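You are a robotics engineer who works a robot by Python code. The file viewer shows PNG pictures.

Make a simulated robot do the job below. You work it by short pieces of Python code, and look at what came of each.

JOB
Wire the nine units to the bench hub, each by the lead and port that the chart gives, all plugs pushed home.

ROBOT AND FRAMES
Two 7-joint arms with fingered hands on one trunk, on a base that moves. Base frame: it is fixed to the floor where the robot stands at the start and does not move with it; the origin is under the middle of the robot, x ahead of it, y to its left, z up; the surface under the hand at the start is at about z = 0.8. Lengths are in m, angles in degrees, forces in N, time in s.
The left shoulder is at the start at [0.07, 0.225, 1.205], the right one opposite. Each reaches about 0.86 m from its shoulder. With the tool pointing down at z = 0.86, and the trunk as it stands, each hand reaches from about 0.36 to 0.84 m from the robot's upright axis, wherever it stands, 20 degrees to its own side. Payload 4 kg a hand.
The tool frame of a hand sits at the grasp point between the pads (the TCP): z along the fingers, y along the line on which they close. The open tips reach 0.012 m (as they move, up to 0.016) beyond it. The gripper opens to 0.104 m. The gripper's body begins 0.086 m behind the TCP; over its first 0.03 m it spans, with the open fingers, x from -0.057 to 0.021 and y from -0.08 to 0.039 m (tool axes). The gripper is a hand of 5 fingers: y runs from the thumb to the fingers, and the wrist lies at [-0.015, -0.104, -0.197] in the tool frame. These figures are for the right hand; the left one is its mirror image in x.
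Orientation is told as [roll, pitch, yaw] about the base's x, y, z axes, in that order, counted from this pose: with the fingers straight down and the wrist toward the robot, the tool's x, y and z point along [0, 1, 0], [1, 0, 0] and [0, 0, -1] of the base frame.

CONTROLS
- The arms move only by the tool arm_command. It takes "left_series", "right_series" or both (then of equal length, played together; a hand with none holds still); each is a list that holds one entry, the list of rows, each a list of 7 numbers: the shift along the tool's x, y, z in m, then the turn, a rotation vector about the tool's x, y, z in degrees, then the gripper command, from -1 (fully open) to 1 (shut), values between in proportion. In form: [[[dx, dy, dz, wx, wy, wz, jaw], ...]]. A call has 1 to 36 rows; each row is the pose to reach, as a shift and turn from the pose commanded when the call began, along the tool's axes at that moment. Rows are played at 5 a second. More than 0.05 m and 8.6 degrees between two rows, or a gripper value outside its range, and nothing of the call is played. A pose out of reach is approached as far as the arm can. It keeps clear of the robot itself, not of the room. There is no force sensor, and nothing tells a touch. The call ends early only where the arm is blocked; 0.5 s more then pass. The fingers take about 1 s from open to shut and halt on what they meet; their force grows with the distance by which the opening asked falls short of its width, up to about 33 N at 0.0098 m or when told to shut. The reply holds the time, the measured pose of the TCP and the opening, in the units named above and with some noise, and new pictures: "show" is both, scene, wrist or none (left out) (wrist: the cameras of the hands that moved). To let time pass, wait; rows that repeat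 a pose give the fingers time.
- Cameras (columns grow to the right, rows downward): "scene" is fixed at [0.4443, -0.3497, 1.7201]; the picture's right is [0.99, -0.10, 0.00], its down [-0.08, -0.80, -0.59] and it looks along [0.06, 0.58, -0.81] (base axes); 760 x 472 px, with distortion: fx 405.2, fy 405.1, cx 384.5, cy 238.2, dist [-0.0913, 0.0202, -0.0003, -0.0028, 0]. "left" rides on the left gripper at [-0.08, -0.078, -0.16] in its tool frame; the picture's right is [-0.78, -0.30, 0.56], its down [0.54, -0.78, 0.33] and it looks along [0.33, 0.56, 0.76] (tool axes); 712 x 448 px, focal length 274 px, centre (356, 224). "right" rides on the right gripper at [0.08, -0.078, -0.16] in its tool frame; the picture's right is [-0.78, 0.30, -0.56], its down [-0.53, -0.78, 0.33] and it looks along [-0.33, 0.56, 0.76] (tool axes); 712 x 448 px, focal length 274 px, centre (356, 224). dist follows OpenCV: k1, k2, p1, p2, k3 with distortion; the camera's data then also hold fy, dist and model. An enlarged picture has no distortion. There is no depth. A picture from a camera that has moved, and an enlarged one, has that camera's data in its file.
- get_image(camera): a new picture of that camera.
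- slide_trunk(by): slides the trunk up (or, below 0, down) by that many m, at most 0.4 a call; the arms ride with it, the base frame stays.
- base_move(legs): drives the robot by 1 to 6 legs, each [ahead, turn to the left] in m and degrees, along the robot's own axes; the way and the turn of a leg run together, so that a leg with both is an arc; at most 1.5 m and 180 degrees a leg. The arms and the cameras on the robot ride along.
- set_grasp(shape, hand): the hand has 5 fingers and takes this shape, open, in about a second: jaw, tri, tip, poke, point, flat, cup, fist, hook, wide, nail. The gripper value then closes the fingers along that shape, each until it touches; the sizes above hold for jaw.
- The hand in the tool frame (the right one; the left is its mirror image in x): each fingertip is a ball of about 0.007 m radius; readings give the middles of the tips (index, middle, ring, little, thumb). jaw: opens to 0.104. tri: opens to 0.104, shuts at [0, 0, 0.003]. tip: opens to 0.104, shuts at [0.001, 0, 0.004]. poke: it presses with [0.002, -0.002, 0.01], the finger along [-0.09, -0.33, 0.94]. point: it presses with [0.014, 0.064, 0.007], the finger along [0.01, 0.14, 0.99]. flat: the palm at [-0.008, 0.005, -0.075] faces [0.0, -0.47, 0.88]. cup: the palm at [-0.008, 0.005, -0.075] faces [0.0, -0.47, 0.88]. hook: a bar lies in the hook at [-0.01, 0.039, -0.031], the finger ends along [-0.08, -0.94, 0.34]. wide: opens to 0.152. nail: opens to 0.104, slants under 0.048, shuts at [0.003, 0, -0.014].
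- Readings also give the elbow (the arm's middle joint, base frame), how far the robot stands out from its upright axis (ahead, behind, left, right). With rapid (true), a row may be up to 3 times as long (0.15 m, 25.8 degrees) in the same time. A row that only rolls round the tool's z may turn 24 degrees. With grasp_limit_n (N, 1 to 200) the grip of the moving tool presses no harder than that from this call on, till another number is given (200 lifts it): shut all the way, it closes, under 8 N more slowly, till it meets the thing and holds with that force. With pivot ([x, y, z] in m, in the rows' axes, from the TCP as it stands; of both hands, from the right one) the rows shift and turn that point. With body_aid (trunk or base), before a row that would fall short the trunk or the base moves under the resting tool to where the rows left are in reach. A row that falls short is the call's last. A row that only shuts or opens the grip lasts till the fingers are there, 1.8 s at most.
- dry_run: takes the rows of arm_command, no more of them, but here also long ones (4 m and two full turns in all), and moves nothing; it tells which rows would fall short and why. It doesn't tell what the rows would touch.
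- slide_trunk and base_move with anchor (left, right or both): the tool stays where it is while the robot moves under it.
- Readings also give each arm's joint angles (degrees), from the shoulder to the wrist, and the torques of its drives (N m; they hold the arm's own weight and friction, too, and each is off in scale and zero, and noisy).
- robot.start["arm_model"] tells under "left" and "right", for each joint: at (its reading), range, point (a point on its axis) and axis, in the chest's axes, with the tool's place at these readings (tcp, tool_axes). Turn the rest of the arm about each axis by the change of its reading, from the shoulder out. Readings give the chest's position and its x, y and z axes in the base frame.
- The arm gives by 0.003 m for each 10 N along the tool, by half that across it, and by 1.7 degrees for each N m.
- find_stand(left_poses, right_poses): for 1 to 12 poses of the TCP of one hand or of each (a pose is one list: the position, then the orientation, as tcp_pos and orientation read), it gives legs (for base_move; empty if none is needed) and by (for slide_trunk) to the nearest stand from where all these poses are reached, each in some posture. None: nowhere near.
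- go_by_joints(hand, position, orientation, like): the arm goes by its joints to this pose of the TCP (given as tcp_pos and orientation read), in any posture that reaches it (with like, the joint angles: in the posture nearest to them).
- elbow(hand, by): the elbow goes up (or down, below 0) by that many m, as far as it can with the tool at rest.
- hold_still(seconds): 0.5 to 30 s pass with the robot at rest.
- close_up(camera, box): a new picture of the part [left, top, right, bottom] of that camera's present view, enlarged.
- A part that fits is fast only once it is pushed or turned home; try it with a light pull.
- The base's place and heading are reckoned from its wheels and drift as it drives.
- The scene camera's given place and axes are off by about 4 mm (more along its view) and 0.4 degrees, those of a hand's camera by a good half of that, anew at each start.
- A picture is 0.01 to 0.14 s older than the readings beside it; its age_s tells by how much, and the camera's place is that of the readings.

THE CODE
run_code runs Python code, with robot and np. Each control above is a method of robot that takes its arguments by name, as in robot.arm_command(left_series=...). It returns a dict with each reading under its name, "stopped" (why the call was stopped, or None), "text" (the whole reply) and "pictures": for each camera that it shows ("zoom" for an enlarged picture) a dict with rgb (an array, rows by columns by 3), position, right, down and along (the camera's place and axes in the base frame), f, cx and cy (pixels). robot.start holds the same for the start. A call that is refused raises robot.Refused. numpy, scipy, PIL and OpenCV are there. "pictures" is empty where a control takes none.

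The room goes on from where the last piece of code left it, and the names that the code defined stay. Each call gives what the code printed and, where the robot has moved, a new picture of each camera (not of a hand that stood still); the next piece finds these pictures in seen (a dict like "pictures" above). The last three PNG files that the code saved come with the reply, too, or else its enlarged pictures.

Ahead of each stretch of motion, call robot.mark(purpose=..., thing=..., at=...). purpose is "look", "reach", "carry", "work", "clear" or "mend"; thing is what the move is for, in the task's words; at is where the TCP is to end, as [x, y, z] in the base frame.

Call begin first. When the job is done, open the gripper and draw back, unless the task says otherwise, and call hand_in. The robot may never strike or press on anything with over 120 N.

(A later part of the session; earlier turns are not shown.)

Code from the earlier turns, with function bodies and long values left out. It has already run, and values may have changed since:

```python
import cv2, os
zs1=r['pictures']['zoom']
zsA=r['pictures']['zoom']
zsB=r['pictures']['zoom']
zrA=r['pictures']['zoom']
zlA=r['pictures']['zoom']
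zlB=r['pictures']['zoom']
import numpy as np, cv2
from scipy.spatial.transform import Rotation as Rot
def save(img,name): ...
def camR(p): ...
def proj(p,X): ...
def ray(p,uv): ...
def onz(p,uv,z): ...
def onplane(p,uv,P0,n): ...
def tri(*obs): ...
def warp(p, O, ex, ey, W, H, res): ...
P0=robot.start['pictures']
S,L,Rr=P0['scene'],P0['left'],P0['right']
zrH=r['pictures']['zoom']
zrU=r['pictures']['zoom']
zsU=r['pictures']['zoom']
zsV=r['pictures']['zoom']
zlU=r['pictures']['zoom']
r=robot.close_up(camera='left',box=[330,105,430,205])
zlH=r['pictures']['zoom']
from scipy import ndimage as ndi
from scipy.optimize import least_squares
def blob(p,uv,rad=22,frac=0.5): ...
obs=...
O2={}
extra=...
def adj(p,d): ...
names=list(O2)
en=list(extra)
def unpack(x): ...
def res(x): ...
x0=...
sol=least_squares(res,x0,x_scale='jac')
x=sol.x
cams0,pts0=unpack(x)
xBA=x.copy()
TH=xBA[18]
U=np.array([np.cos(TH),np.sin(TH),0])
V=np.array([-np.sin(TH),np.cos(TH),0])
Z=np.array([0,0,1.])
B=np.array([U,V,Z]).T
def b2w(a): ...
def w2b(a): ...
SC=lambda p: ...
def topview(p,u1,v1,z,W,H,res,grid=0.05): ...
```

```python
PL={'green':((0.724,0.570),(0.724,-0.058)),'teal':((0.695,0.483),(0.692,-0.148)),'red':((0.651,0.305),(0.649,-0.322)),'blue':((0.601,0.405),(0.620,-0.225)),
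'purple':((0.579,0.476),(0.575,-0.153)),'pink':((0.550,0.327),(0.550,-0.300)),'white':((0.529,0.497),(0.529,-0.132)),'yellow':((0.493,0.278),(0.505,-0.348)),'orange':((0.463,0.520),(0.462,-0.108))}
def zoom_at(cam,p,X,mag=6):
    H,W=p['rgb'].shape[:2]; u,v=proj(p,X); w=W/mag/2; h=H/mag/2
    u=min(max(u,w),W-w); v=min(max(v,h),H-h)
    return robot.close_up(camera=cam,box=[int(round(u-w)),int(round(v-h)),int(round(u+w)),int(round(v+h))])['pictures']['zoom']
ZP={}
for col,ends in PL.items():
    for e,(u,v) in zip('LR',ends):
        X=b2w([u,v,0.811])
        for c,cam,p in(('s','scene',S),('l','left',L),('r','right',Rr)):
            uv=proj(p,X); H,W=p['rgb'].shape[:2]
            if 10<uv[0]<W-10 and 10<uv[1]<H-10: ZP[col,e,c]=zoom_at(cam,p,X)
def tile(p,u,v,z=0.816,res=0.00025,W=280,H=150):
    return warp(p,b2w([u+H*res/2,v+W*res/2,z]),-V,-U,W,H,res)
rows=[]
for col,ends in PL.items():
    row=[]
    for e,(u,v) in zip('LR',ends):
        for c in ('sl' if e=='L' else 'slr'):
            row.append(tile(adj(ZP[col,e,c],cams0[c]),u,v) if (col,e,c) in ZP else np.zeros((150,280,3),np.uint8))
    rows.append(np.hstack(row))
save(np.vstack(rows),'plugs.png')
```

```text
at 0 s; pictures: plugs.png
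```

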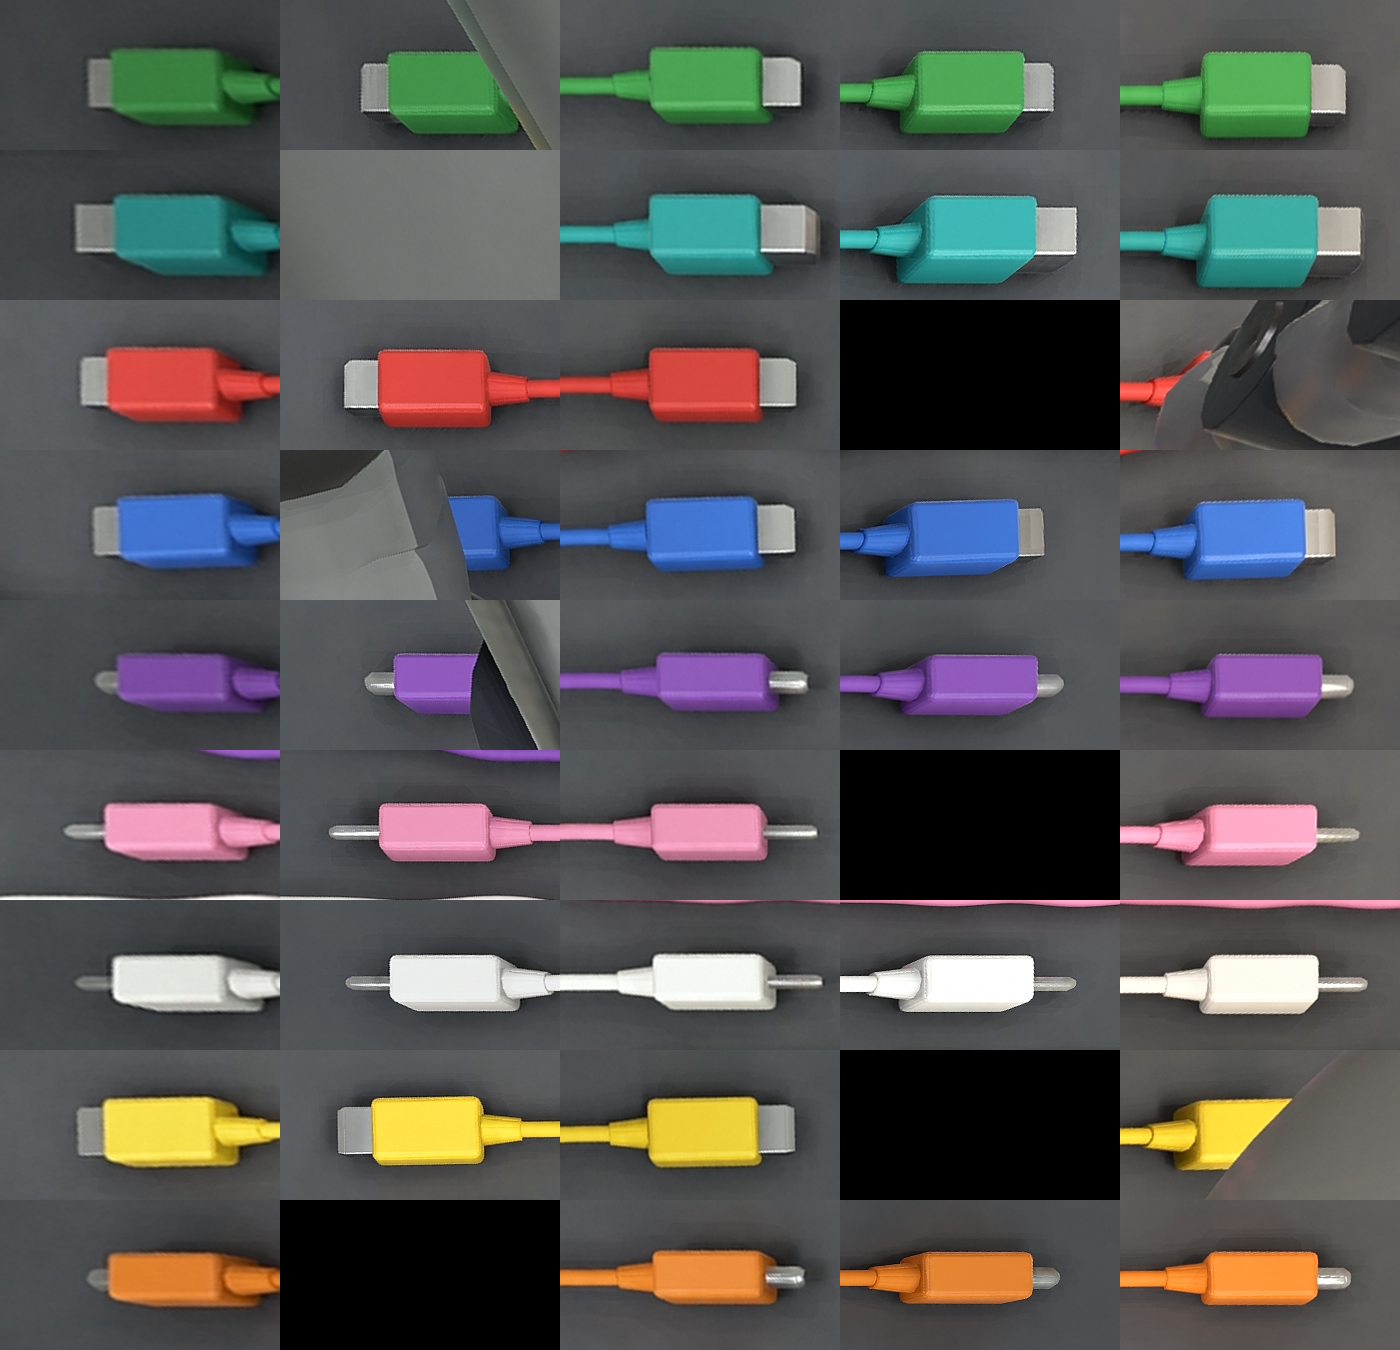

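```python
open('lib.py','a').write('''
R0=np.array([[0,1,0],[1,0,0],[0,0,-1.]]).T
def ori2R(o): return Rot.from_euler('xyz',o,degrees=True).as_matrix()@R0
def R2ori(R): return Rot.from_matrix(R@R0.T).as_euler('xyz',degrees=True)
def rodr(a,t):
    K=np.array([[0,-a[2],a[1]],[a[2],0,-a[0]],[-a[1],a[0],0]]); return np.eye(3)+np.sin(t)*K+(1-np.cos(t))*K@K
class Arm:
    def __init__(s,m):
        s.at=np.array(m['at']); s.rng=np.array(m['range']); s.pt=np.array(m['point']); s.ax=np.array(m['axis']); s.ax/=np.linalg.norm(s.ax,axis=1)[:,None]
        s.tcp=np.array(m['tcp']); T=np.array(m['tool_axes']).T; u,_,vt=np.linalg.svd(T); s.T=u@vt
    def fk(s,q,full=False):
        R=np.eye(3); t=np.zeros(3); P=[];A=[]
        for i in range(7):
            P.append(R@s.pt[i]+t); A.append(R@s.ax[i])
            Ri=rodr(s.ax[i],np.radians(q[i]-s.at[i])); t=t+R@(s.pt[i]-Ri@s.pt[i]); R=R@Ri
        p=R@s.tcp+t; T=R@s.T
        return (p,T,np.array(P),np.array(A)) if full else (p,T)
    def ik(s,p,T,q0,it=80,margin=2,qn=None,wn=0.):
        q=np.array(q0,float)
        for k in range(it):
            p1,T1,P,A=s.fk(q,True); e=np.r_[p-p1,0.2*Rot.from_matrix(T@T1.T).as_rotvec()]
            if np.linalg.norm(e)<2e-5 and (qn is None or k>15): break
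            J=np.vstack([np.cross(A,p1-P).T,0.2*A.T]); 
            free=np.ones(7)
            for _ in range(2):
                Jf=J*free; Ji=Jf.T@np.linalg.inv(Jf@Jf.T+1e-5*np.eye(6)); dq=Ji@e
                if qn is not None and k<it-15: dq+=(np.eye(7)-Ji@Jf)@(wn*np.radians(qn-q)*free)
                n=np.abs(dq).max(); dq*=min(1,0.3/max(n,1e-9)); q2=q+np.degrees(dq)
                bad=(q2<s.rng[:,0]+margin)|(q2>s.rng[:,1]-margin)
                if not (bad&(free>0)).any(): break
                free[bad]=0
            q=np.clip(q2,s.rng[:,0]+margin,s.rng[:,1]-margin)
        p1,T1=s.fk(q); return q,np.linalg.norm(np.r_[p-p1,0.2*Rot.from_matrix(T@T1.T).as_rotvec()])
def gripR(hand,d,t):
    # tool axes for a plug that points along horizontal d (little finger side leading), fingers tilted t toward the tip
    d=np.asarray(d,float); d=d/np.linalg.norm(d); t=np.radians(t); up=np.array([0,0,1.])
    z=d*np.sin(t)-up*np.cos(t); f=d*np.cos(t)+up*np.sin(t)
    x=-f if hand=='right' else f
    return np.array([x,np.cross(z,x),z]).T
''')
exec(open('lib.py').read())
AM={h:Arm(robot.start['arm_model'][h]) for h in('left','right')}
for h in AM:
    p,T,P,A=AM[h].fk(np.zeros(7),True); print(h,p,'\n',T,'\n',P,'\n',A)
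print(R2ori(gripR('right',[0,-1,0],40)),R2ori(gripR('right',[1,0,0],40)),R2ori(gripR('left',[0,1,0],40)),R2ori(gripR('left',[1,0,0],40)))
```

```text
left [ 0.0347  0.2101 -0.8603] 
 [[ 0.      0.7987 -0.6017]
 [ 1.      0.0002  0.0003]
 [ 0.0004 -0.6017 -0.7987]] 
 [[ 0.0698  0.1548  0.0001]
 [ 0.0698  0.2248  0.0001]
 [ 0.0698  0.2248 -0.0988]
 [ 0.0898  0.2249 -0.3299]
 [ 0.0698  0.2249 -0.4291]
 [ 0.0699  0.225  -0.6399]
 [ 0.0699  0.225  -0.6949]] 
 [[ 0.     -1.     -0.0002]
 [ 1.     -0.      0.0002]
 [-0.0001 -0.0003  1.    ]
 [-0.     -1.     -0.0004]
 [-0.0001 -0.0004  1.    ]
 [-0.0001 -1.     -0.0004]
 [-0.0001 -0.0004  1.    ]]
right [ 0.0348 -0.2102 -0.8603] 
 [[-0.0002  0.7989 -0.6015]
 [ 1.      0.0002 -0.    ]
 [ 0.0001 -0.6015 -0.7989]] 
 [[ 0.0698 -0.1552  0.    ]
 [ 0.0698 -0.2252 -0.    ]
 [ 0.0699 -0.2252 -0.0991]
 [ 0.0899 -0.2251 -0.33  ]
 [ 0.0699 -0.2252 -0.4291]
 [ 0.07   -0.2252 -0.6399]
 [ 0.0699 -0.2252 -0.6949]] 
 [[ 0.     -1.     -0.0002]
 [-1.      0.     -0.0002]
 [ 0.0002  0.0001 -1.    ]
 [ 0.0001 -1.     -0.0001]
 [ 0.0004  0.0001 -1.    ]
 [ 0.0001 -1.     -0.0001]
 [ 0.0004  0.0001 -1.    ]]
[-40.   0.   0.] [-40.   0.  90.] [40.  0.  0.] [ 40.   0. -90.]
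at 0 s; pictures: none, as the robot has not moved
```

```python
SOCK={k:w2b(v) for k,v in pts0.items() if k in O2}
JOB={'green':('bowl','h4'),'teal':('h9','net'),'red':('top','h3'),'blue':('side','h1'),'purple':('h5','fan'),'pink':('h7','mic'),'white':('h8','buz'),'yellow':('temp','h2'),'orange':('h6','lamp')}
def Rz(a): return Rot.from_euler('z',a,degrees=True).as_matrix()
def segd(a,b,z0=-0.9,z1=0.1):
    # least distance of segment a-b from the trunk, as an ellipse-ish column
    s=np.linspace(0,1,8)[:,None]; P=a+(b-a)*s
    return np.min(np.hypot(P[:,0],P[:,1]*0.85))
def analytic(hand,p,T,phis=np.arange(-30,121,10)):
    # all postures by swivel angle (0 = elbow down, 90 = elbow out), chest frame
    A=AM[hand]; sg=1 if hand=='left' else -1
    p0,T0,P0_,A0=A.fk(np.zeros(7),True); Wt=T0.T@(P0_[5]-p0); W=p+T@Wt; Sh=P0_[1]
    D=np.linalg.norm(W-Sh); l1=np.hypot(.33,.02); l2=np.hypot(.31,.02)
    if D>l1+l2-0.003 or D<0.2: return []
    n=(W-Sh)/D; a=(l1*l1-l2*l2+D*D)/(2*D); h=np.sqrt(l1*l1-a*a)
    dn=np.array([0,0,-1.]); dn-=n*(dn@n); dn/=np.linalg.norm(dn); out=np.cross(n,dn); out*=np.sign(out[1]*sg+1e-9) if abs(n[0])>0.05 else 1
    res=[]
    for ph in phis:
        E=Sh+n*a+h*(dn*np.cos(np.radians(ph))+out*np.sin(np.radians(ph)))
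        e1=(E-Sh)/l1; e2=(W-E)/l2; ax=np.cross(e1,e2); ax/=np.linalg.norm(ax)   # = joint 4 axis
        ua=Rot.from_rotvec(-ax*np.arctan2(.02,.33)).apply(e1); fa=Rot.from_rotvec(ax*np.arctan2(.02,.31)).apply(e2)
        q4=np.degrees(np.arccos(np.clip(ua@fa,-1,1)))
        Ru=np.array([np.cross(-ax,-ua),-ax,-ua]).T
        e=Rot.from_matrix(Ru).as_euler('YXZ',degrees=True); q1,q2,q3=-e[0],sg*e[1],sg*e[2]
        Rf=Ru@rodr(np.array([0,-1.,0]),np.radians(q4)); Rw=Rf.T@T@T0.T
        e=Rot.from_matrix(Rw).as_euler('ZYZ',degrees=True)
        wrap=lambda a:(a+180)%360-180
        for (s1,s2,s3) in ((q1,q2,q3),(wrap(q1+180),wrap(180-q2),wrap(q3+180))):
          for (w1,w2,w3) in ((e[0],e[1],e[2]),(wrap(e[0]+180),-e[1],wrap(e[2]+180))):
            q=np.array([s1,s2,s3,q4,sg*w1,-w2,sg*w3]); m=np.minimum(q-A.rng[:,0],A.rng[:,1]-q).min()
            if m>0: res.append((ph,q,m,E,W))
    return res
import warnings; warnings.filterwarnings('ignore')
for h in('left','right'):
    q=AM[h].at; p,T=AM[h].fk(q)
    for ph,q,m,E,W in analytic(h,p,T,np.arange(60,140,20)): print(h,ph,q.round(0),round(m),E,np.linalg.norm(AM[h].fk(q)[0]-p).round(4))
```

```text
left 60 [-37.  74.  73. 130.  86. -92.  25.] 14 [ 0.0303  0.5471 -0.062 ] 0.0002
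left 60 [ -37.   74.   73.  130.  -94.   92. -155.] 14 [ 0.0303  0.5471 -0.062 ] 0.0002
left 60 [ 143.  106. -107.  130.   86.  -92.   25.] 14 [ 0.0303  0.5471 -0.062 ] 0.0002
left 60 [ 143.  106. -107.  130.  -94.   92. -155.] 14 [ 0.0303  0.5471 -0.062 ] 0.0002
left 80 [ 82. 109. -58. 130.  93. -73.  25.] 14 [-0.0184  0.5426  0.0226] 0.0002
left 80 [  82.  109.  -58.  130.  -87.   73. -155.] 14 [-0.0184  0.5426  0.0226] 0.0002
left 100 [ 51. 121. -39. 130. 102. -55.  22.] 14 [-0.0436  0.5142  0.1126] 0.0001
left 100 [  51.  121.  -39.  130.  -78.   55. -158.] 14 [-0.0436  0.5142  0.1126] 0.0002
left 120 [ 34. 135. -35. 130. 115. -37.  14.] 12 [-0.0424  0.4654  0.1972] 0.0001
left 120 [  34.  135.  -35.  130.  -65.   37. -166.] 6 [-0.0424  0.4654  0.1972] 0.0002
right 80 [  87.   10.  -77.  116.   55. -110.   95.] 5 [ 0.3981 -0.2618 -0.0133] 0.0003
right 80 [  87.   10.  -77.  116. -125.  110.  -85.] 5 [ 0.3981 -0.2618 -0.0133] 0.0001
right 100 [103.  12. -91. 116.  67. -95. 104.] 20 [ 0.3882 -0.2715  0.0759] 0.0003
right 100 [ 103.   12.  -91.  116. -113.   95.  -76.] 20 [ 0.3882 -0.2715  0.0759] 0.0002
right 120 [ 120.    9. -105.  116.   76.  -78.  109.] 28 [ 0.3573 -0.2586  0.1598] 0.0003
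right 120 [ 120.    9. -105.  116. -104.   78.  -71.] 28 [ 0.3573 -0.2586  0.1598] 0.0002
at 0 s; pictures: none, as the robot has not moved
```

```python
def poses_for(col,t):
    out=[]
    for h,e,d,s in(('left',0,[0,1,0],JOB[col][0]),('right',1,[0,-1,0],JOB[col][1])):
        u,v=PL[col][e]
        out.append((h,'pick',np.array([u,v,0.816]),gripR(h,d,t)))
        out.append((h,'ins',SOCK[s]+[-0.017,0,0.006],gripR(h,[1,0,0],t)))
    return out
def best(h,p,T,u0,v0,zc,hd=0):
    Rb=Rz(hd); pc=Rb.T@(p-np.array([u0,v0,zc])); Tc=Rb.T@T; b=None
    for ph,q,m,E,W in analytic(h,pc,Tc,np.arange(0,131,15)):
        if q[1]>90: continue
        cl=min(segd(E,W),segd(W,pc)); 
        sc=min(m,(cl-0.19)*400,q[3]-15,(E[2]+zc-0.90)*300)
        if b is None or sc>b[0]: b=(sc,ph,q,m,cl)
    return b
for t in (35,45):
  for u0,zc in((0.12,1.2),(0.16,1.2),(0.2,1.2),(0.16,1.3),(0.2,1.3),(0.16,1.13)):
    print('t',t,'u0',u0,'zc',zc)
    s=''
    for col in PL:
        s+=col[:3]+':'+' '.join('%3d'%(b[0] if b else -99) for b in[best(h,p,T,u0,0.115,zc) for h,_,p,T in poses_for(col,t)])+' | '
    print(s)
```

```text
t 35 u0 0.12 zc 1.2
gre: 53  36  32  29 | tea: 40  27  33 -99 | red: 24 -99  40  24 | blu: 25  19  31  10 | pur: 24  45  20  45 | pin: 13  36  21  19 | whi: 17  32  13  36 | yel:  8  45  18  18 | ora:  9  41   4  49 | 
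t 35 u0 0.16 zc 1.2
gre: 49  51  27  34 | tea: 36  32  29  14 | red: 19  14  33  30 | blu: 21  38  24  19 | pur: 18  50  16  58 | pin:  9  42  15  38 | whi: 11  37   8  51 | yel:  6  58  13  24 | ora:  4  46   2  59 | 
t 35 u0 0.2 zc 1.2
gre: 40  60  22  39 | tea: 31  37  24  34 | red: 15  34  26  34 | blu: 15  51  17  24 | pur: 12  52  11  59 | pin:  4  46  10  51 | whi:  6  41   5  60 | yel:  2  59   9  29 | ora:  1  50   0  55 | 
t 35 u0 0.16 zc 1.3
gre: 59  33  32  28 | tea: 46  26  35 -99 | red: 27 -99  47  22 | blu: 33  14  38   8 | pur: 33  44  28  43 | pin: 23  35  31  14 | whi: 28  31  28  33 | yel: 10  43  30  16 | ora: 22  39  13  47 | 
t 35 u0 0.2 zc 1.3
gre: 55  47  29  33 | tea: 44  31  32   5 | red: 25   5  41  28 | blu: 31  34  33  17 | pur: 28  49  28  55 | pin: 20  40  27  34 | whi: 23  36  24  47 | yel:  2  55  26  23 | ora: 19  45   0  59 | 
t 35 u0 0.16 zc 1.13
gre: 42  50  23  37 | tea: 31  35  25  27 | red: 17  27  25  32 | blu: 13  46  16  22 | pur:  9  50   9  50 | pin:  9  44   7  46 | whi:  2  40   3  50 | yel:  6  50   4  27 | ora:-99  49 -99  50 | 
t 45 u0 0.12 zc 1.2
gre: 46  44  25  32 | tea: 35  30  25 -99 | red: 16 -99  38  27 | blu: 16  30  23  15 | pur: 22  48  11  52 | pin: 10  39  23  30 | whi: 19  35   8  44 | yel:  8  52  19  22 | ora: 11  44   3  56 | 
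t 45 u0 0.16 zc 1.2
gre: 43  57  20  37 | tea: 30  35  20  25 | red: 13  25  34  32 | blu: 12  45  19  21 | pur: 20  52   8  57 | pin:  7  44  17  45 | whi: 13  39   4  57 | yel:  5  57  14  27 | ora:  6  48   0  57 | 
t 45 u0 0.2 zc 1.2
gre: 41  57  15  40 | tea: 26  38  15  40 | red: 11  40  27  35 | blu:  9  56  17  25 | pur: 14  51   5  54 | pin:  4  47  12  56 | whi:  8  43   3  57 | yel:  0  54  10  30 | ora:  3  49  -6  51 | 
t 45 u0 0.16 zc 1.3
gre: 52  39  29  30 | tea: 40  28  30 -99 | red: 24 -99  44  25 | blu: 27  23  34  13 | pur: 35  46  28  48 | pin: 19  37  34  23 | whi: 31  33  20  39 | yel:  7  48  31  19 | ora: 25  42   7  52 | 
t 45 u0 0.2 zc 1.3
gre: 49  51  26  35 | tea: 37  33  27  16 | red: 22  16  43  30 | blu: 29  39  34  19 | pur: 32  50  25  59 | pin: 14  42  29  39 | whi: 27  38  16  51 | yel:  0  59  28  25 | ora: 22  46  -5  61 | 
t 45 u0 0.16 zc 1.13
gre: 37  47  20  39 | tea: 27  37  16  36 | red: 16  36  26  34 | blu: 10  47  16  24 | pur: 11  47  10  47 | pin:  7  47   8  47 | whi:  3  42   5  47 | yel:  5  47   4  29 | ora:-99  47   1  47 |
at 0 s; pictures: none, as the robot has not moved
```

```python
robot.mark(purpose='reach',thing='green lead',at=list(b2w([0.724,-0.058,0.815])))
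for h in('right','left'):
    r=robot.set_grasp(shape='tip',hand=h)
print(r['text'])
for uv in [(170,150),(240,125),(100,140),(258,155),(222,65)]: print(uv,w2b(onz(S,uv,0)),w2b(onz(S,uv,0.8)))
```

```text
clock: 1.8
left_tcp_pos: [0.3614, 0.4205, 1.1266]
left_orientation: [0.0, -0.1, 0.0]
left_opening: 0.1034
left_shape: tip
left_fingertips: [[0.0001, 0.0585, 0.0032], [0.009, -0.0038, -0.041], [0.0258, -0.0081, -0.0511], [0.0359, -0.0101, -0.0566], [-0.0004, -0.0591, 0.0025]]
left_joint angles: [57.6, 117.1, -41.9, 130.4, 98.8, -59.9, 23.6]
left_joint torques: [1.97, 7.07, 6.66, -2.93, -0.27, 0.77, 0.0]
left_elbow: [-0.0396, 0.5258, 1.2909]
right_tcp_pos: [0.4387, 0.0486, 1.0652]
right_orientation: [0.0, -0.1, 0.0]
right_opening: 0.1041
right_shape: tip
right_fingertips: [[-0.0001, 0.0583, 0.0021], [-0.0091, -0.0039, -0.0475], [-0.025, -0.0069, -0.0555], [-0.0361, -0.0075, -0.0621], [-0.0005, -0.0601, 0.0025]]
right_joint angles: [105.0, 11.5, -92.4, 115.9, -112.4, 93.4, -75.8]
right_joint torques: [19.7, 3.07, 9.37, -1.28, -0.96, 0.26, 0.02]
right_elbow: [0.3869, -0.2716, 1.288]
trunk travel left (down, up): [-0.7, 0.24]
robot x, y, heading: [0.0008, 0.0011, -0.2]
stands out: [0.506, 0.27, 0.599, 0.331]
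chest position: [0.0001, 0.001, 1.2052]
chest axes: [[1.0, 0.0, -0.0001], [0.0, 1.0, -0.0002], [0.0001, 0.0002, 1.0]]
(170, 150) [-0.0337  1.877   0.    ] [0.1142 0.7768 0.8   ]
(240, 125) [0.4381 1.9009 0.    ] [0.3666 0.7895 0.8   ]
(100, 140) [-0.4512  2.224   0.    ] [-0.1091  0.9624  0.8   ]
(258, 155) [0.4601 1.5534 0.    ] [0.3784 0.6036 0.8   ]
(222, 65) [0.5083 2.7186 0.    ] [0.4042 1.2269 0.8   ]
at 2 s; pictures: scene
```

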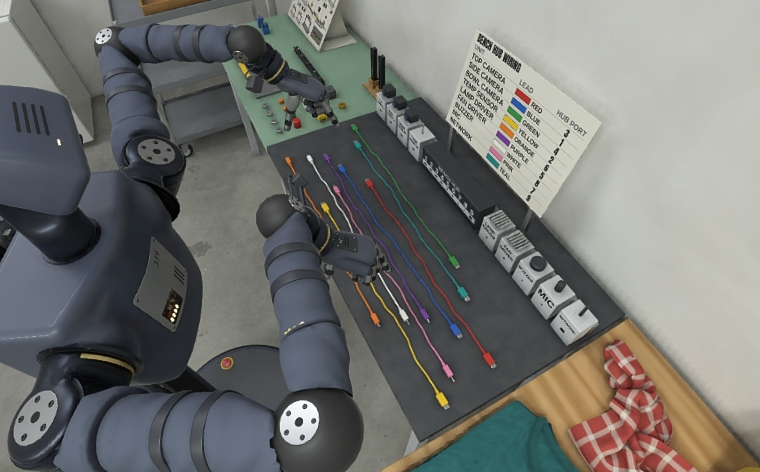

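```python
r=robot.close_up(camera='scene',box=[285,205,411,290])
r=robot.close_up(camera='scene',box=[250,60,376,140])
a=robot.get_image(camera='right'); b=robot.get_image(camera='left')
print(a.keys()); print(a['text'])
save(np.hstack([a['pictures']['right']['rgb'],b['pictures']['left']['rgb']]),'hands.png')
save(r['pictures']['zoom']['rgb'],'z1.png')
save(robot.close_up(camera='scene',box=[285,205,411,290])['pictures']['zoom']['rgb'],'z2.png')
```

```text
dict_keys(['stopped', 'text', 'taken', 'pictures'])
taken
at 2 s; pictures: hands.png, z1.png, z2.png
```

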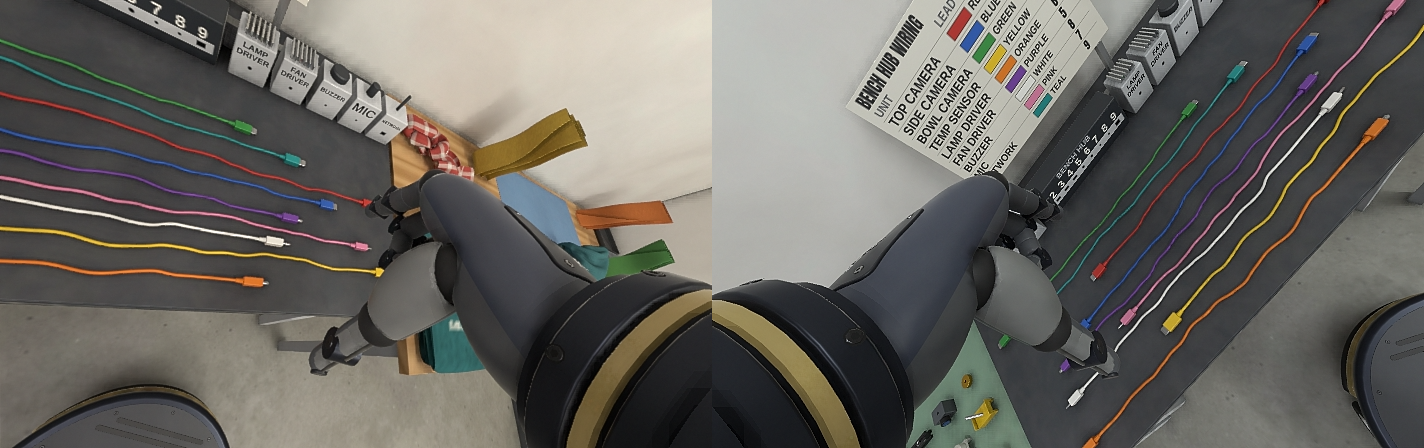

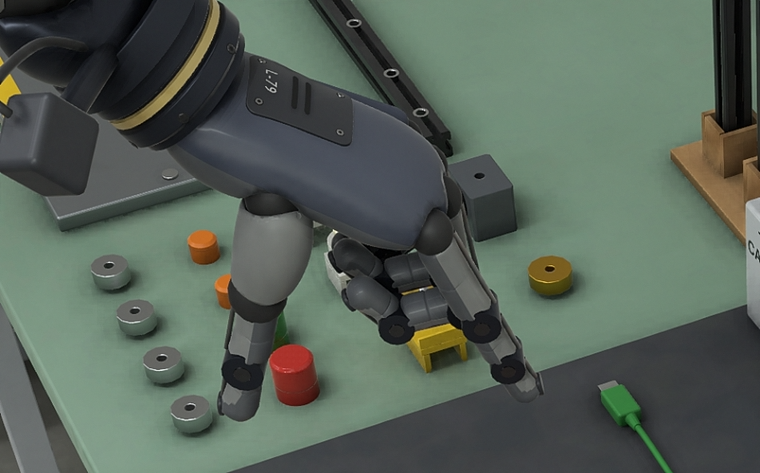

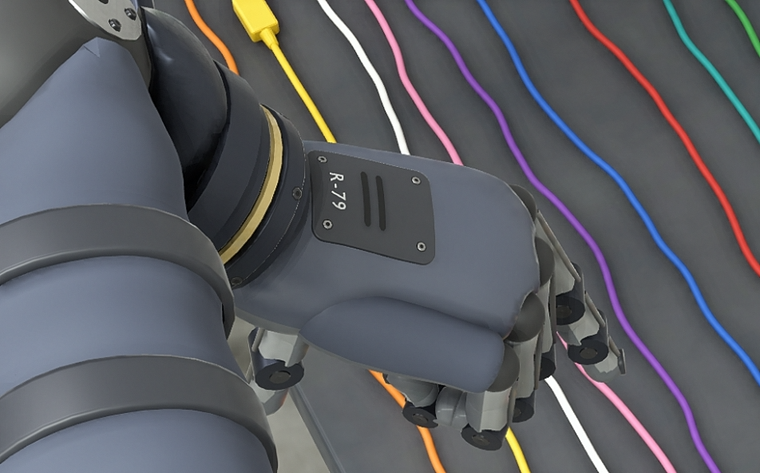

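```python
tgt=b2w([0.16,0.115,0]); cur=np.array(r0:=[0.0008,0.0011,0]); d=tgt-cur
a=np.degrees(np.arctan2(d[1],d[0])); dist=np.linalg.norm(d)
legs=[[0,float(a+0.2)],[float(dist),0],[0,float(np.degrees(TH)-a)]]; print(legs)
robot.mark(purpose='reach',thing='green lead',at=list(b2w([0.724,-0.058,0.815])))
r=robot.base_move(legs=legs); print(r['text']); last=r
```

```text
[[0, 57.52299972309791], [0.19568276660150272, 0], [0, -35.72980543686688]]
clock: 7.9
left_tcp_pos: [0.3022, 0.6865, 1.1259]
left_orientation: [0.0, 0.0, 20.7]
left_opening: 0.1038
left_shape: tip
left_fingertips: [[0.0005, 0.0577, 0.003], [0.0085, -0.0043, -0.0475], [0.0252, -0.0066, -0.0548], [0.036, -0.0078, -0.0618], [0.0001, -0.0597, 0.0016]]
left_joint angles: [57.5, 117.1, -41.9, 130.4, 98.8, -59.9, 23.6]
left_joint torques: [2.04, 6.91, 6.46, -2.81, -0.29, 0.75, 0.04]
left_elbow: [-0.1106, 0.6436, 1.2908]
right_tcp_pos: [0.5051, 0.3661, 1.0647]
right_orientation: [0.0, 0.0, 20.6]
right_opening: 0.1041
right_shape: tip
right_fingertips: [[-0.0001, 0.0583, 0.0021], [-0.0091, -0.0039, -0.0475], [-0.025, -0.0069, -0.0555], [-0.0361, -0.0075, -0.0621], [-0.0005, -0.0601, 0.0025]]
right_joint angles: [104.9, 11.5, -92.4, 115.9, -112.4, 93.4, -75.7]
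right_joint torques: [20.68, 2.55, 9.76, -0.57, -1.05, 0.28, -0.07]
right_elbow: [0.5712, 0.0489, 1.2898]
trunk travel left (down, up): [-0.7, 0.24]
robot x, y, heading: [0.1142, 0.1639, 20.7]
stands out: [0.506, 0.27, 0.598, 0.332]
chest position: [0.1136, 0.1652, 1.2042]
chest axes: [[0.9357, 0.3528, -0.0003], [-0.3528, 0.9357, 0.0002], [0.0004, -0.0001, 1.0]]
at 8 s; pictures: scene, right, left
```

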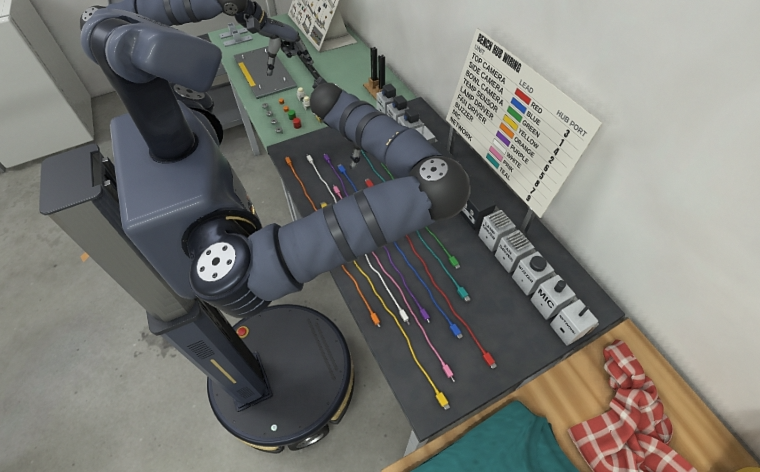

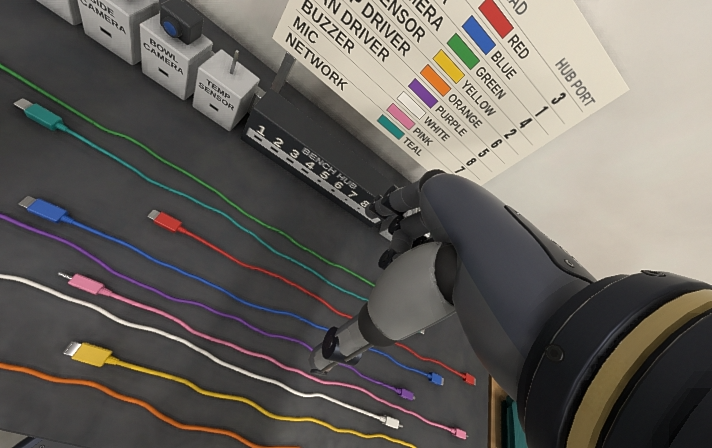

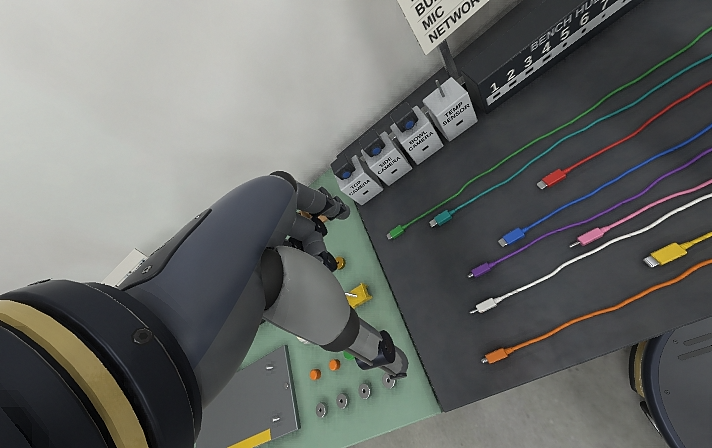

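```python
ps=[robot.get_image(camera='right')['pictures']['right'] for _ in range(5)]
for p in ps: print(p['position'],p['right'],p['along'],p['age_s'],p['f'])
print(seen['right']['position'],seen['right']['right'],seen['right']['along'])
z=robot.close_up(camera='right',box=[230,100,380,230])['pictures']['zoom']; print({k:v for k,v in z.items() if k!='rgb'})
print(np.abs(ps[0]['rgb'].astype(int)-ps[1]['rgb']).mean())
print(repr(z['position'][0]),repr(z['right'][0]))
print(open('now.json').read()[:600]); print(os.listdir('pics')[:10])
```

```text
[0.4047 0.4121 1.2253] [ 0.5517 -0.6199  0.558 ] [ 0.6381 -0.1171 -0.761 ] 0.12 273.6
[0.4047 0.4121 1.2253] [ 0.5517 -0.6199  0.558 ] [ 0.6381 -0.1171 -0.761 ] 0.12 273.6
[0.4047 0.4121 1.2253] [ 0.5517 -0.6199  0.558 ] [ 0.6381 -0.1171 -0.761 ] 0.12 273.6
[0.4047 0.4121 1.2253] [ 0.5517 -0.6199  0.558 ] [ 0.6381 -0.1171 -0.761 ] 0.12 273.6
[0.4047 0.4121 1.2253] [ 0.5517 -0.6199  0.558 ] [ 0.6381 -0.1171 -0.761 ] 0.12 273.6
[0.4047 0.4121 1.2253] [ 0.5517 -0.6199  0.558 ] [ 0.6381 -0.1171 -0.761 ]
{'position': array([0.4047, 0.4121, 1.2253]), 'right': array([ 0.5517, -0.6199,  0.558 ]), 'down': array([-0.537 , -0.7759, -0.331 ]), 'along': array([ 0.6381, -0.1171, -0.761 ]), 'f': 942.9, 'cx': 531.8, 'cy': 427.3, 'age_s': 0.12}
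7.592174123863028
np.float64(0.4047) np.float64(0.5517)
{"scene": "pics/070_scene", "right": "pics/070_right", "left": "pics/070_left"}
['011_zoom.png', '001_scene.png', '050_zoom.json', '021_zoom.png', '001_right.png', '007_zoom.json', '031_zoom.json', '070_left.json', '024_zoom.json', '064_zoom.json']
at 8 s; pictures: 076_zoom.png
```

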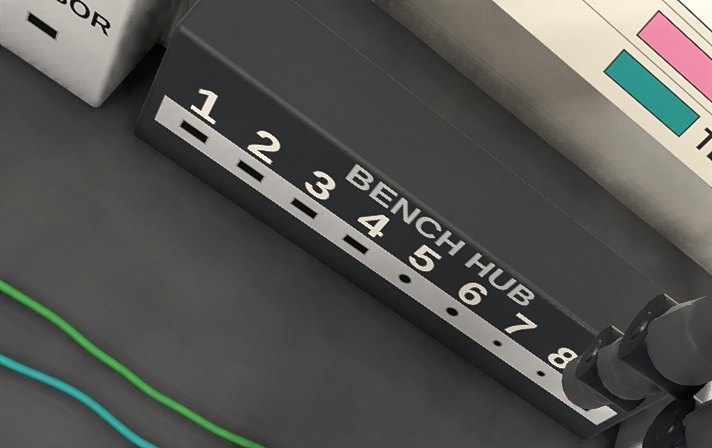

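```python
open('lib2.py','w').write('''
SN=['h%d'%i for i in range(1,10)]+['lamp','fan','buz','mic','net','top','side','bowl','temp']
SSZ={k:(0.0128,0.0052) for k in('h1','h2','h3','h4','top','side','bowl','temp')}
SSZ.update({k:(0.0062,) for k in('h5','h6','lamp','fan')}); SSZ.update({k:(0.0042,) for k in('h7','h8','buz','mic')}); SSZ.update({k:(0.0125,0.0088) for k in('h9','net')})
# parameter vector: 0:6 scene, 6:12 left, 12:18 right (camera axes), 18:24 bench pose epoch0, 24:30 epoch1, 30 hub pitch, 31 unit pitch, 32 v lamp, 33 v temp
def sockets(x):
    d={'h%d'%(i+1):np.array([0.8358,0.1542-(i-4)*x[30],0.8358]) for i in range(9)}
    for i,k in enumerate(('lamp','fan','buz','mic','net')): d[k]=np.array([0.8358,x[32]-i*x[31],0.8358])
    for i,k in enumerate(('temp','bowl','side','top')): d[k]=np.array([0.8358,x[33]+i*x[31],0.8358])
    return d
PIV=np.array([0.75,0.115,0.83])
def benchT(x,ep):
    a=x[18+6*ep:24+6*ep]; R=B@Rot.from_rotvec(a[3:]).as_matrix(); t=B@(PIV+a[:3])-R@PIV; return R,t   # bench -> believed
def bcam(p,cam,x=None,ep=1,nz=None):
    """camera dict in bench frame"""
    x=CAL['x'] if x is None else x
    i={'scene':0,'left':6,'right':12}[cam]; d=x[i:i+6]+(0 if nz is None else nz); M=camR(p)
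    pos=np.asarray(p['position'])+d[:3]@M; M=Rot.from_rotvec(d[3:]).as_matrix().T@M
    R,t=benchT(x,0 if cam=='scene' else ep); q=dict(p); q['position']=(pos-t)@R; q['right'],q['down'],q['along']=M@R; q['cam']=cam; q['raw']={k:v for k,v in p.items() if k!='rgb'}
    return q
def toW(p,T=None):
    R,t=benchT(CAL['x'],1); return R@p+t if T is None else (R@p+t,R@T)
def toB(p,T=None):
    R,t=benchT(CAL['x'],1); return (np.asarray(p)-t)@R if T is None else ((np.asarray(p)-t)@R,R.T@T)
def grab(cam): return bcam(robot.get_image(camera=cam)['pictures'][cam],cam)
def zoomB(p,X,mag=6):
    return bcam(zoom_at(p['cam'],p,X,mag),p['cam'])
def findsock(z,k,search=0.004):
    C=sockets(CAL['x'])[k]; res=0.0002; W,H=int((0.022+2*search)/res),int((0.013+2*search)/res)
    uv=proj(z,C); h,w=z['rgb'].shape[:2]
    if not(15<uv[0]<w-15 and 15<uv[1]<h-15): return None
    O=C+[0,W//2*res,H//2*res]; im=warp(z,O,[0,-1,0],[0,0,-1],W,H,res); g=im.astype(float).max(2)
    sz=SSZ[k]; ii,jj=np.meshgrid((np.arange(121)-60)*res,(np.arange(81)-40)*res)
    dist=np.hypot(ii,jj)-sz[0]/2 if len(sz)==1 else np.maximum(np.abs(ii)-sz[0]/2,np.abs(jj)-sz[1]/2)
    inn=(dist<-0.0004).astype(np.float32); out=((dist>0.0007)&(dist<0.0019)).astype(np.float32)
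    gi=cv2.filter2D(g,-1,inn/inn.sum()); go=cv2.filter2D(g,-1,out/out.sum()); go2=np.sqrt(np.maximum(cv2.filter2D(g*g,-1,out/out.sum())-go**2,0))
    sc=(go-gi-go2)/(go+20); n=int(search/res); sub=sc[H//2-n:H//2+n+1,W//2-n:W//2+n+1]; j,i=np.unravel_index(sub.argmax(),sub.shape); j+=H//2-n; i+=W//2-n
    if sc[j,i]<0.42: return None
    I,J=np.meshgrid((np.arange(W)-i)*res,(np.arange(H)-j)*res)
    dist=np.hypot(I,J)-sz[0]/2 if len(sz)==1 else np.maximum(np.abs(I)-sz[0]/2,np.abs(J)-sz[1]/2)
    wgt=np.clip((gi[j,i]+0.65*(go[j,i]-gi[j,i])-g)/(0.4*(go[j,i]-gi[j,i])),0,1)*(dist<0.001)
    area=wgt.sum()*res*res; A0=np.pi*sz[0]**2/4 if len(sz)==1 else sz[0]*sz[1]
    if not 0.75<area/A0<1.35: return None
    ci=i*res+(wgt*I).sum()/wgt.sum(); cj=j*res+(wgt*J).sum()/wgt.sum()
    X=O+[0,-ci,-cj]; return proj(z,X),X-C,area/A0
def observe(cam,keys=None,search=0.004,ep=1,add=True,verbose=True):
    p=grab(cam); S_=sockets(CAL['x']); H,W=p['rgb'].shape[:2]; view=[]; zs=[]; msg=''
    for k in (keys or SN):
        uv=proj(p,S_[k]); dv=S_[k]-p['position']
        if not(4<uv[0]<W-4 and 4<uv[1]<H-4) or dv[0]/np.linalg.norm(dv)<0.2: continue
        z=None
        for zz in zs:
            q=proj(zz,S_[k])
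            if 70<q[0]<W-70 and 70<q[1]<H-70: z=zz
        if z is None: z=zoomB(p,S_[k],6 if np.linalg.norm(dv)>0.25 else 4); zs.append(z)
        f=findsock(z,k,search)
        if f is None: continue
        view.append((k,np.array([(f[0][0]-z['cx'])/z['f'],(f[0][1]-z['cy'])/z['f']]))); msg+='%s(%.1f,%.1f) '%(k,f[1][1]*1e3,f[1][2]*1e3)
    if verbose: print(cam,msg)
    raw=dict(p['raw']); raw.update(f=1.,fy=1.,cx=0.,cy=0.,dist=None)
    if view and add and not any(v[0]==cam and np.allclose(v[2]['position'],raw['position'],atol=2e-5) and np.allclose(v[2]['right'],raw['right'],atol=2e-5) and len(v[3])>=len(view) for v in CAL['views']): CAL['views'].append((cam,ep,raw,view))
    return p,zs
def calibrate(verbose=True):
    views=CAL['views']; sn=np.r_[[0.00015]*3,[np.radians(0.05)]*3]
    def rview(x,S_,v,nz=None):
        cam,ep,raw,obs=v; c=bcam(raw,cam,x,ep,nz); X=np.array([S_[k] for k,_ in obs]); 
        return (proj(c,X)-np.array([o for _,o in obs])).ravel()
    x=CAL['x'].copy(); S_=sockets(x); Wm=[]
    for v in views:
        r0=rview(x,S_,v); c=bcam(v[2],v[0],x,v[1]); dd=np.repeat([np.linalg.norm(S_[k]-c['position']) for k,_ in v[3]],2)
        C=np.diag((0.00025)**2+(0.00008/dd)**2)
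        if v[0]!='scene':
            J=np.array([(rview(x,S_,v,np.eye(6)[i]*1e-5)-r0)/1e-5*sn[i] for i in range(6)]).T; C=C+J@J.T
        Wm.append(np.linalg.inv(np.linalg.cholesky(C)))
    pri=np.r_[.003,.003,.004,[np.radians(.3)]*3,[.002]*3,[np.radians(.2)]*3,[.002]*3,[np.radians(.2)]*3,[.01]*3,.001,.001,.02,[.02]*2,.003,.001,.001,.03,.001,.001,.003,.003]
    xp=np.r_[np.zeros(30),.0307,.0772,-.0463,.3531]
    def res(x):
        S_=sockets(x); return np.r_[np.concatenate([Wv@rview(x,S_,v) for v,Wv in zip(views,Wm)]),(x-xp)/pri]
    sol=least_squares(res,x,x_scale=pri,loss='soft_l1',f_scale=2.5); CAL['x']=sol.x; CAL['cov']=np.linalg.inv(sol.jac.T@sol.jac)
    if verbose:
        x=sol.x; f=lambda a:'%s mm %s deg'%((a[:3]*1e3).round(1),np.degrees(a[3:]).round(2))
        print('rms',np.sqrt((sol.fun**2).mean()).round(2),len(views),'views'); 
        for n,i in(('scene',0),('left',6),('right',12),('ep0',18),('ep1',24)): print(n,f(x[i:i+6]),'+-',f(np.sqrt(np.diag(CAL['cov']))[i:i+6]))
        print(x[30:].round(5))
''')
exec(open('lib2.py').read())
CAL={'x':np.r_[np.zeros(30),.0307,.0772,-.0463,.3531],'views':[]}
for c,cam in zip('slr',('scene','left','right')):
    view=[(k,np.array([(b[0]-p['cx'])/p['f'],(b[1]-p['cy'])/p['f']])) for k,l in O2.items() for cc,p,b in l if cc==c]
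    raw={k:v for k,v in P0[cam].items() if k!='rgb'}; raw.update(f=1.,fy=1.,cx=0.,cy=0.,dist=None)
    CAL['views'].append((cam,0,raw,view))
calibrate()
for cam in('right','left'):
    p=grab(cam); img=p['rgb'].copy()
    for k,X in sockets(CAL['x']).items():
        uv=proj(p,X); cv2.circle(img,(int(round(uv[0])),int(round(uv[1]))),1,(255,0,0),-1)
    save(cv2.resize(img,None,fx=2,fy=2),cam+'.png')
```

```text
rms 0.31 3 views
scene [ 0.8 -0.2 -2.2] mm [ 0.05  0.23 -0.01] deg +- [2.5 2.4 3.2] mm [0.11 0.14 0.16] deg
left [ 1.5 -1.4  1.5] mm [-0.14 -0.05  0.04] deg +- [1.8 1.7 1.6] mm [0.15 0.15 0.11] deg
right [-1.2  0.2 -2.5] mm [ 0.    0.06 -0.02] deg +- [1.6 1.7 1.6] mm [0.16 0.11 0.14] deg
ep0 [ 0.3  0.3 -0.4] mm [0.   0.   0.01] deg +- [2.7 1.9 2.8] mm [0.05 0.06 0.14] deg
ep1 [-0. -0. -0.] mm [-0.  0. -0.] deg +- [20. 20.  3.] mm [0.06 0.06 1.72] deg
[ 0.0307  0.0772 -0.0466  0.3533]
at 8 s; pictures: right.png, left.png
```

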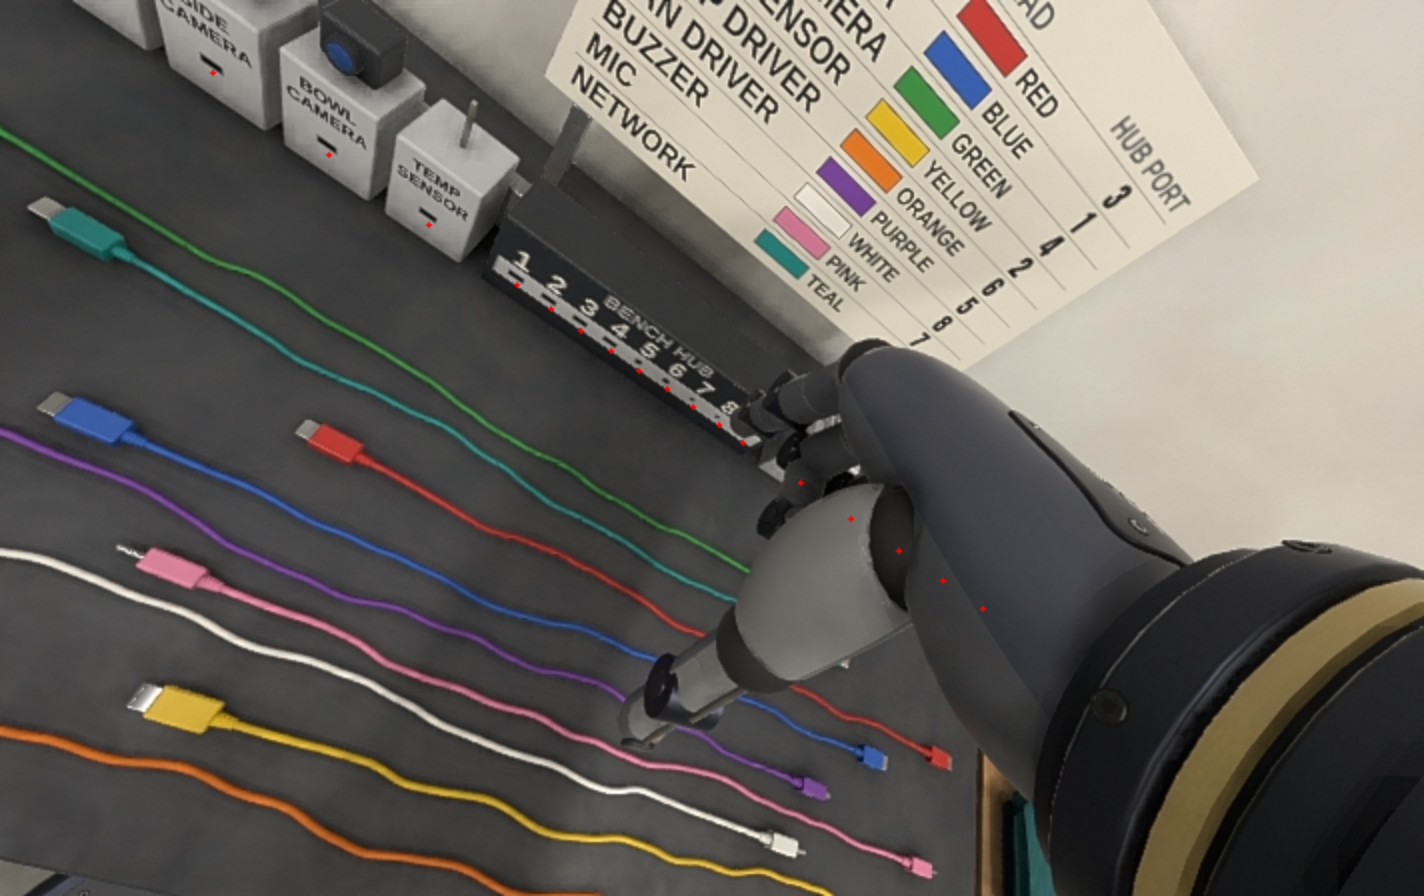

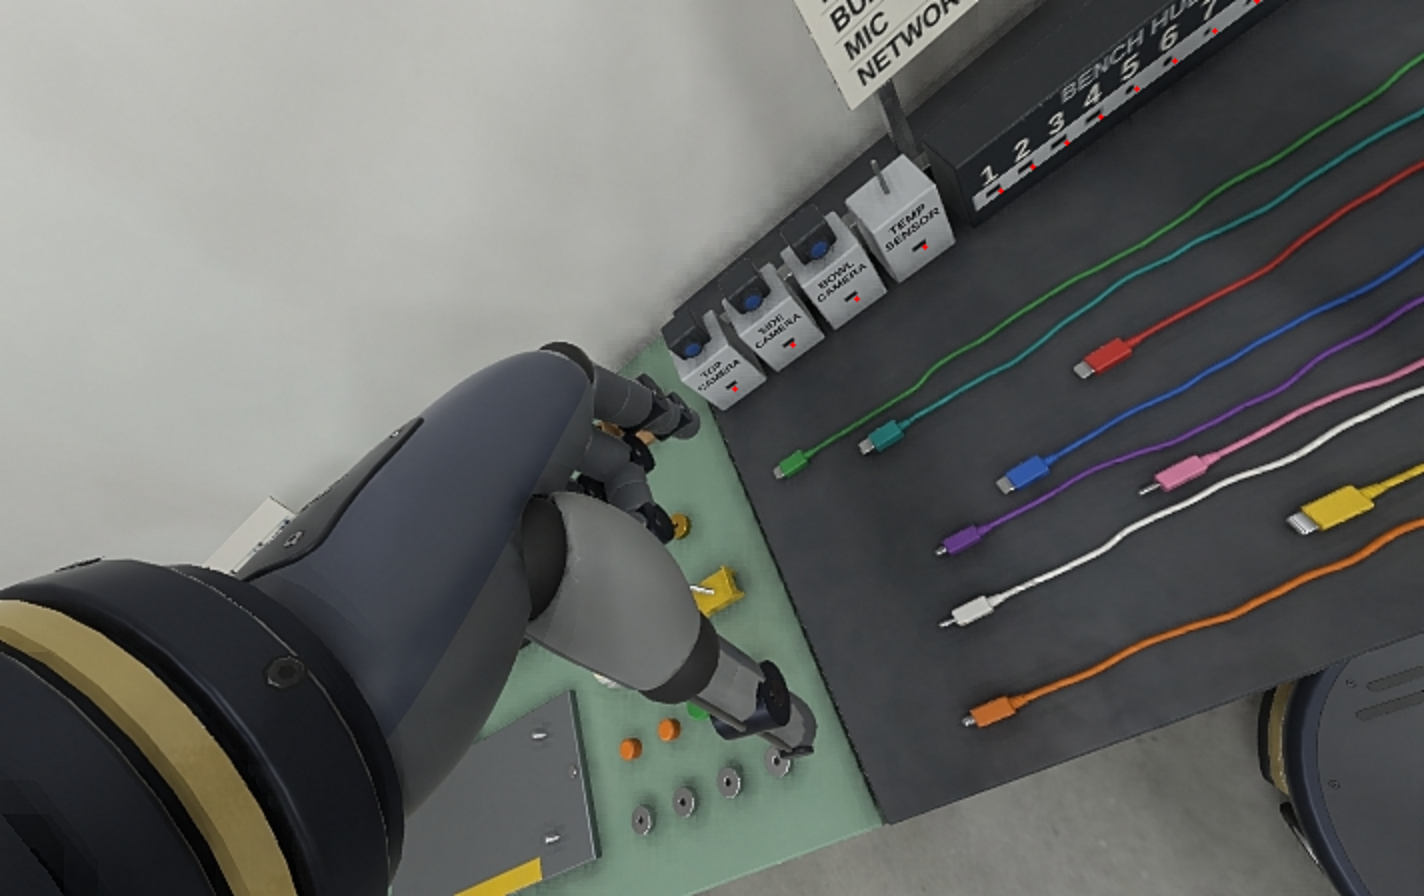

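```python
for cam in('right','left'): observe(cam,search=0.011)
calibrate()
CAL['views']=CAL['views'][:3]
for cam in('right','left','scene'): p,zs=observe(cam,search=0.003)
calibrate()
save(zoomB(grab('left'),sockets(CAL['x'])['temp'])['rgb'],'a.png')
save(zoomB(grab('right'),sockets(CAL['x'])['h2'])['rgb'],'b.png')
save(zoomB(grab('right'),[0.493,0.285,0.811])['rgb'],'c.png')
```

```text
right h1(3.2,8.6) h2(3.7,8.7) h3(4.2,8.8) h4(4.7,8.8) h5(5.3,8.9) h6(5.9,9.0) h7(6.5,9.2) h8(7.1,9.3) side(-0.8,7.7) bowl(0.4,8.0) temp(1.7,8.3) 
left h1(4.8,5.1) h2(5.2,5.0) h3(5.5,4.9) h4(5.8,4.6) h5(6.0,4.5) h6(6.3,4.5) h7(6.5,4.3) top(0.5,6.5) side(1.7,6.1) bowl(2.8,5.8) temp(3.8,5.4) 
rms 0.39 5 views
scene [ 0.6 -0.5 -2. ] mm [ 0.04  0.24 -0.  ] deg +- [2.4 2.3 3. ] mm [0.1  0.14 0.16] deg
left [ 0.2 -2.7  1.1] mm [-0.3   0.03 -0.02] deg +- [1.6 1.7 1.4] mm [0.15 0.11 0.11] deg
right [-2.1  1.8 -1.6] mm [0.1  0.07 0.09] deg +- [1.5 1.6 1.3] mm [0.15 0.09 0.13] deg
ep0 [ 0.6  0.6 -1. ] mm [-0.    0.    0.01] deg +- [2.4 1.8 2.1] mm [0.05 0.06 0.14] deg
ep1 [5.5 3.5 0.3] mm [-0. -0. -0.] deg +- [2.1 1.6 2. ] mm [0.05 0.06 0.14] deg
[ 0.0307  0.0772 -0.0468  0.3532]
right h1(0.3,0.3) h2(0.3,0.4) h3(0.3,0.4) h4(0.3,0.4) h5(0.3,0.4) h6(0.3,0.4) h7(0.4,0.5) h8(0.4,0.6) side(0.4,-0.0) bowl(0.3,0.1) temp(0.3,0.2) 
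left h1(-0.5,-0.7) h2(-0.5,-0.7) h3(-0.6,-0.8) h4(-0.6,-0.8) h5(-0.7,-0.9) h6(-0.7,-0.9) h7(-0.9,-1.0) top(-0.3,-0.2) side(-0.3,-0.3) bowl(-0.3,-0.6) temp(-0.4,-0.6) 
scene h8(-0.2,0.3) h9(-0.2,0.4) lamp(0.1,-0.0) fan(0.0,-0.1) buz(-0.1,0.2) mic(-0.1,0.1) net(-0.0,0.2) top(-0.5,-0.1) 
rms 0.38 5 views
scene [ 0.7 -0.4 -1.9] mm [ 0.04  0.23 -0.  ] deg +- [2.4 2.3 3. ] mm [0.1  0.14 0.16] deg
left [ 0.2 -2.6  1.1] mm [-0.3   0.03 -0.02] deg +- [1.6 1.7 1.4] mm [0.15 0.11 0.11] deg
right [-2.1  1.8 -1.6] mm [0.09 0.07 0.09] deg +- [1.5 1.6 1.3] mm [0.15 0.09 0.13] deg
ep0 [ 0.6  0.6 -1. ] mm [-0.    0.    0.01] deg +- [2.4 1.8 2.1] mm [0.05 0.06 0.14] deg
ep1 [5.4 3.5 0.3] mm [-0.   -0.   -0.01] deg +- [2.1 1.6 2. ] mm [0.05 0.06 0.14] deg
[ 0.0307  0.0772 -0.0468  0.3533]
at 8 s; pictures: a.png, b.png, c.png
```

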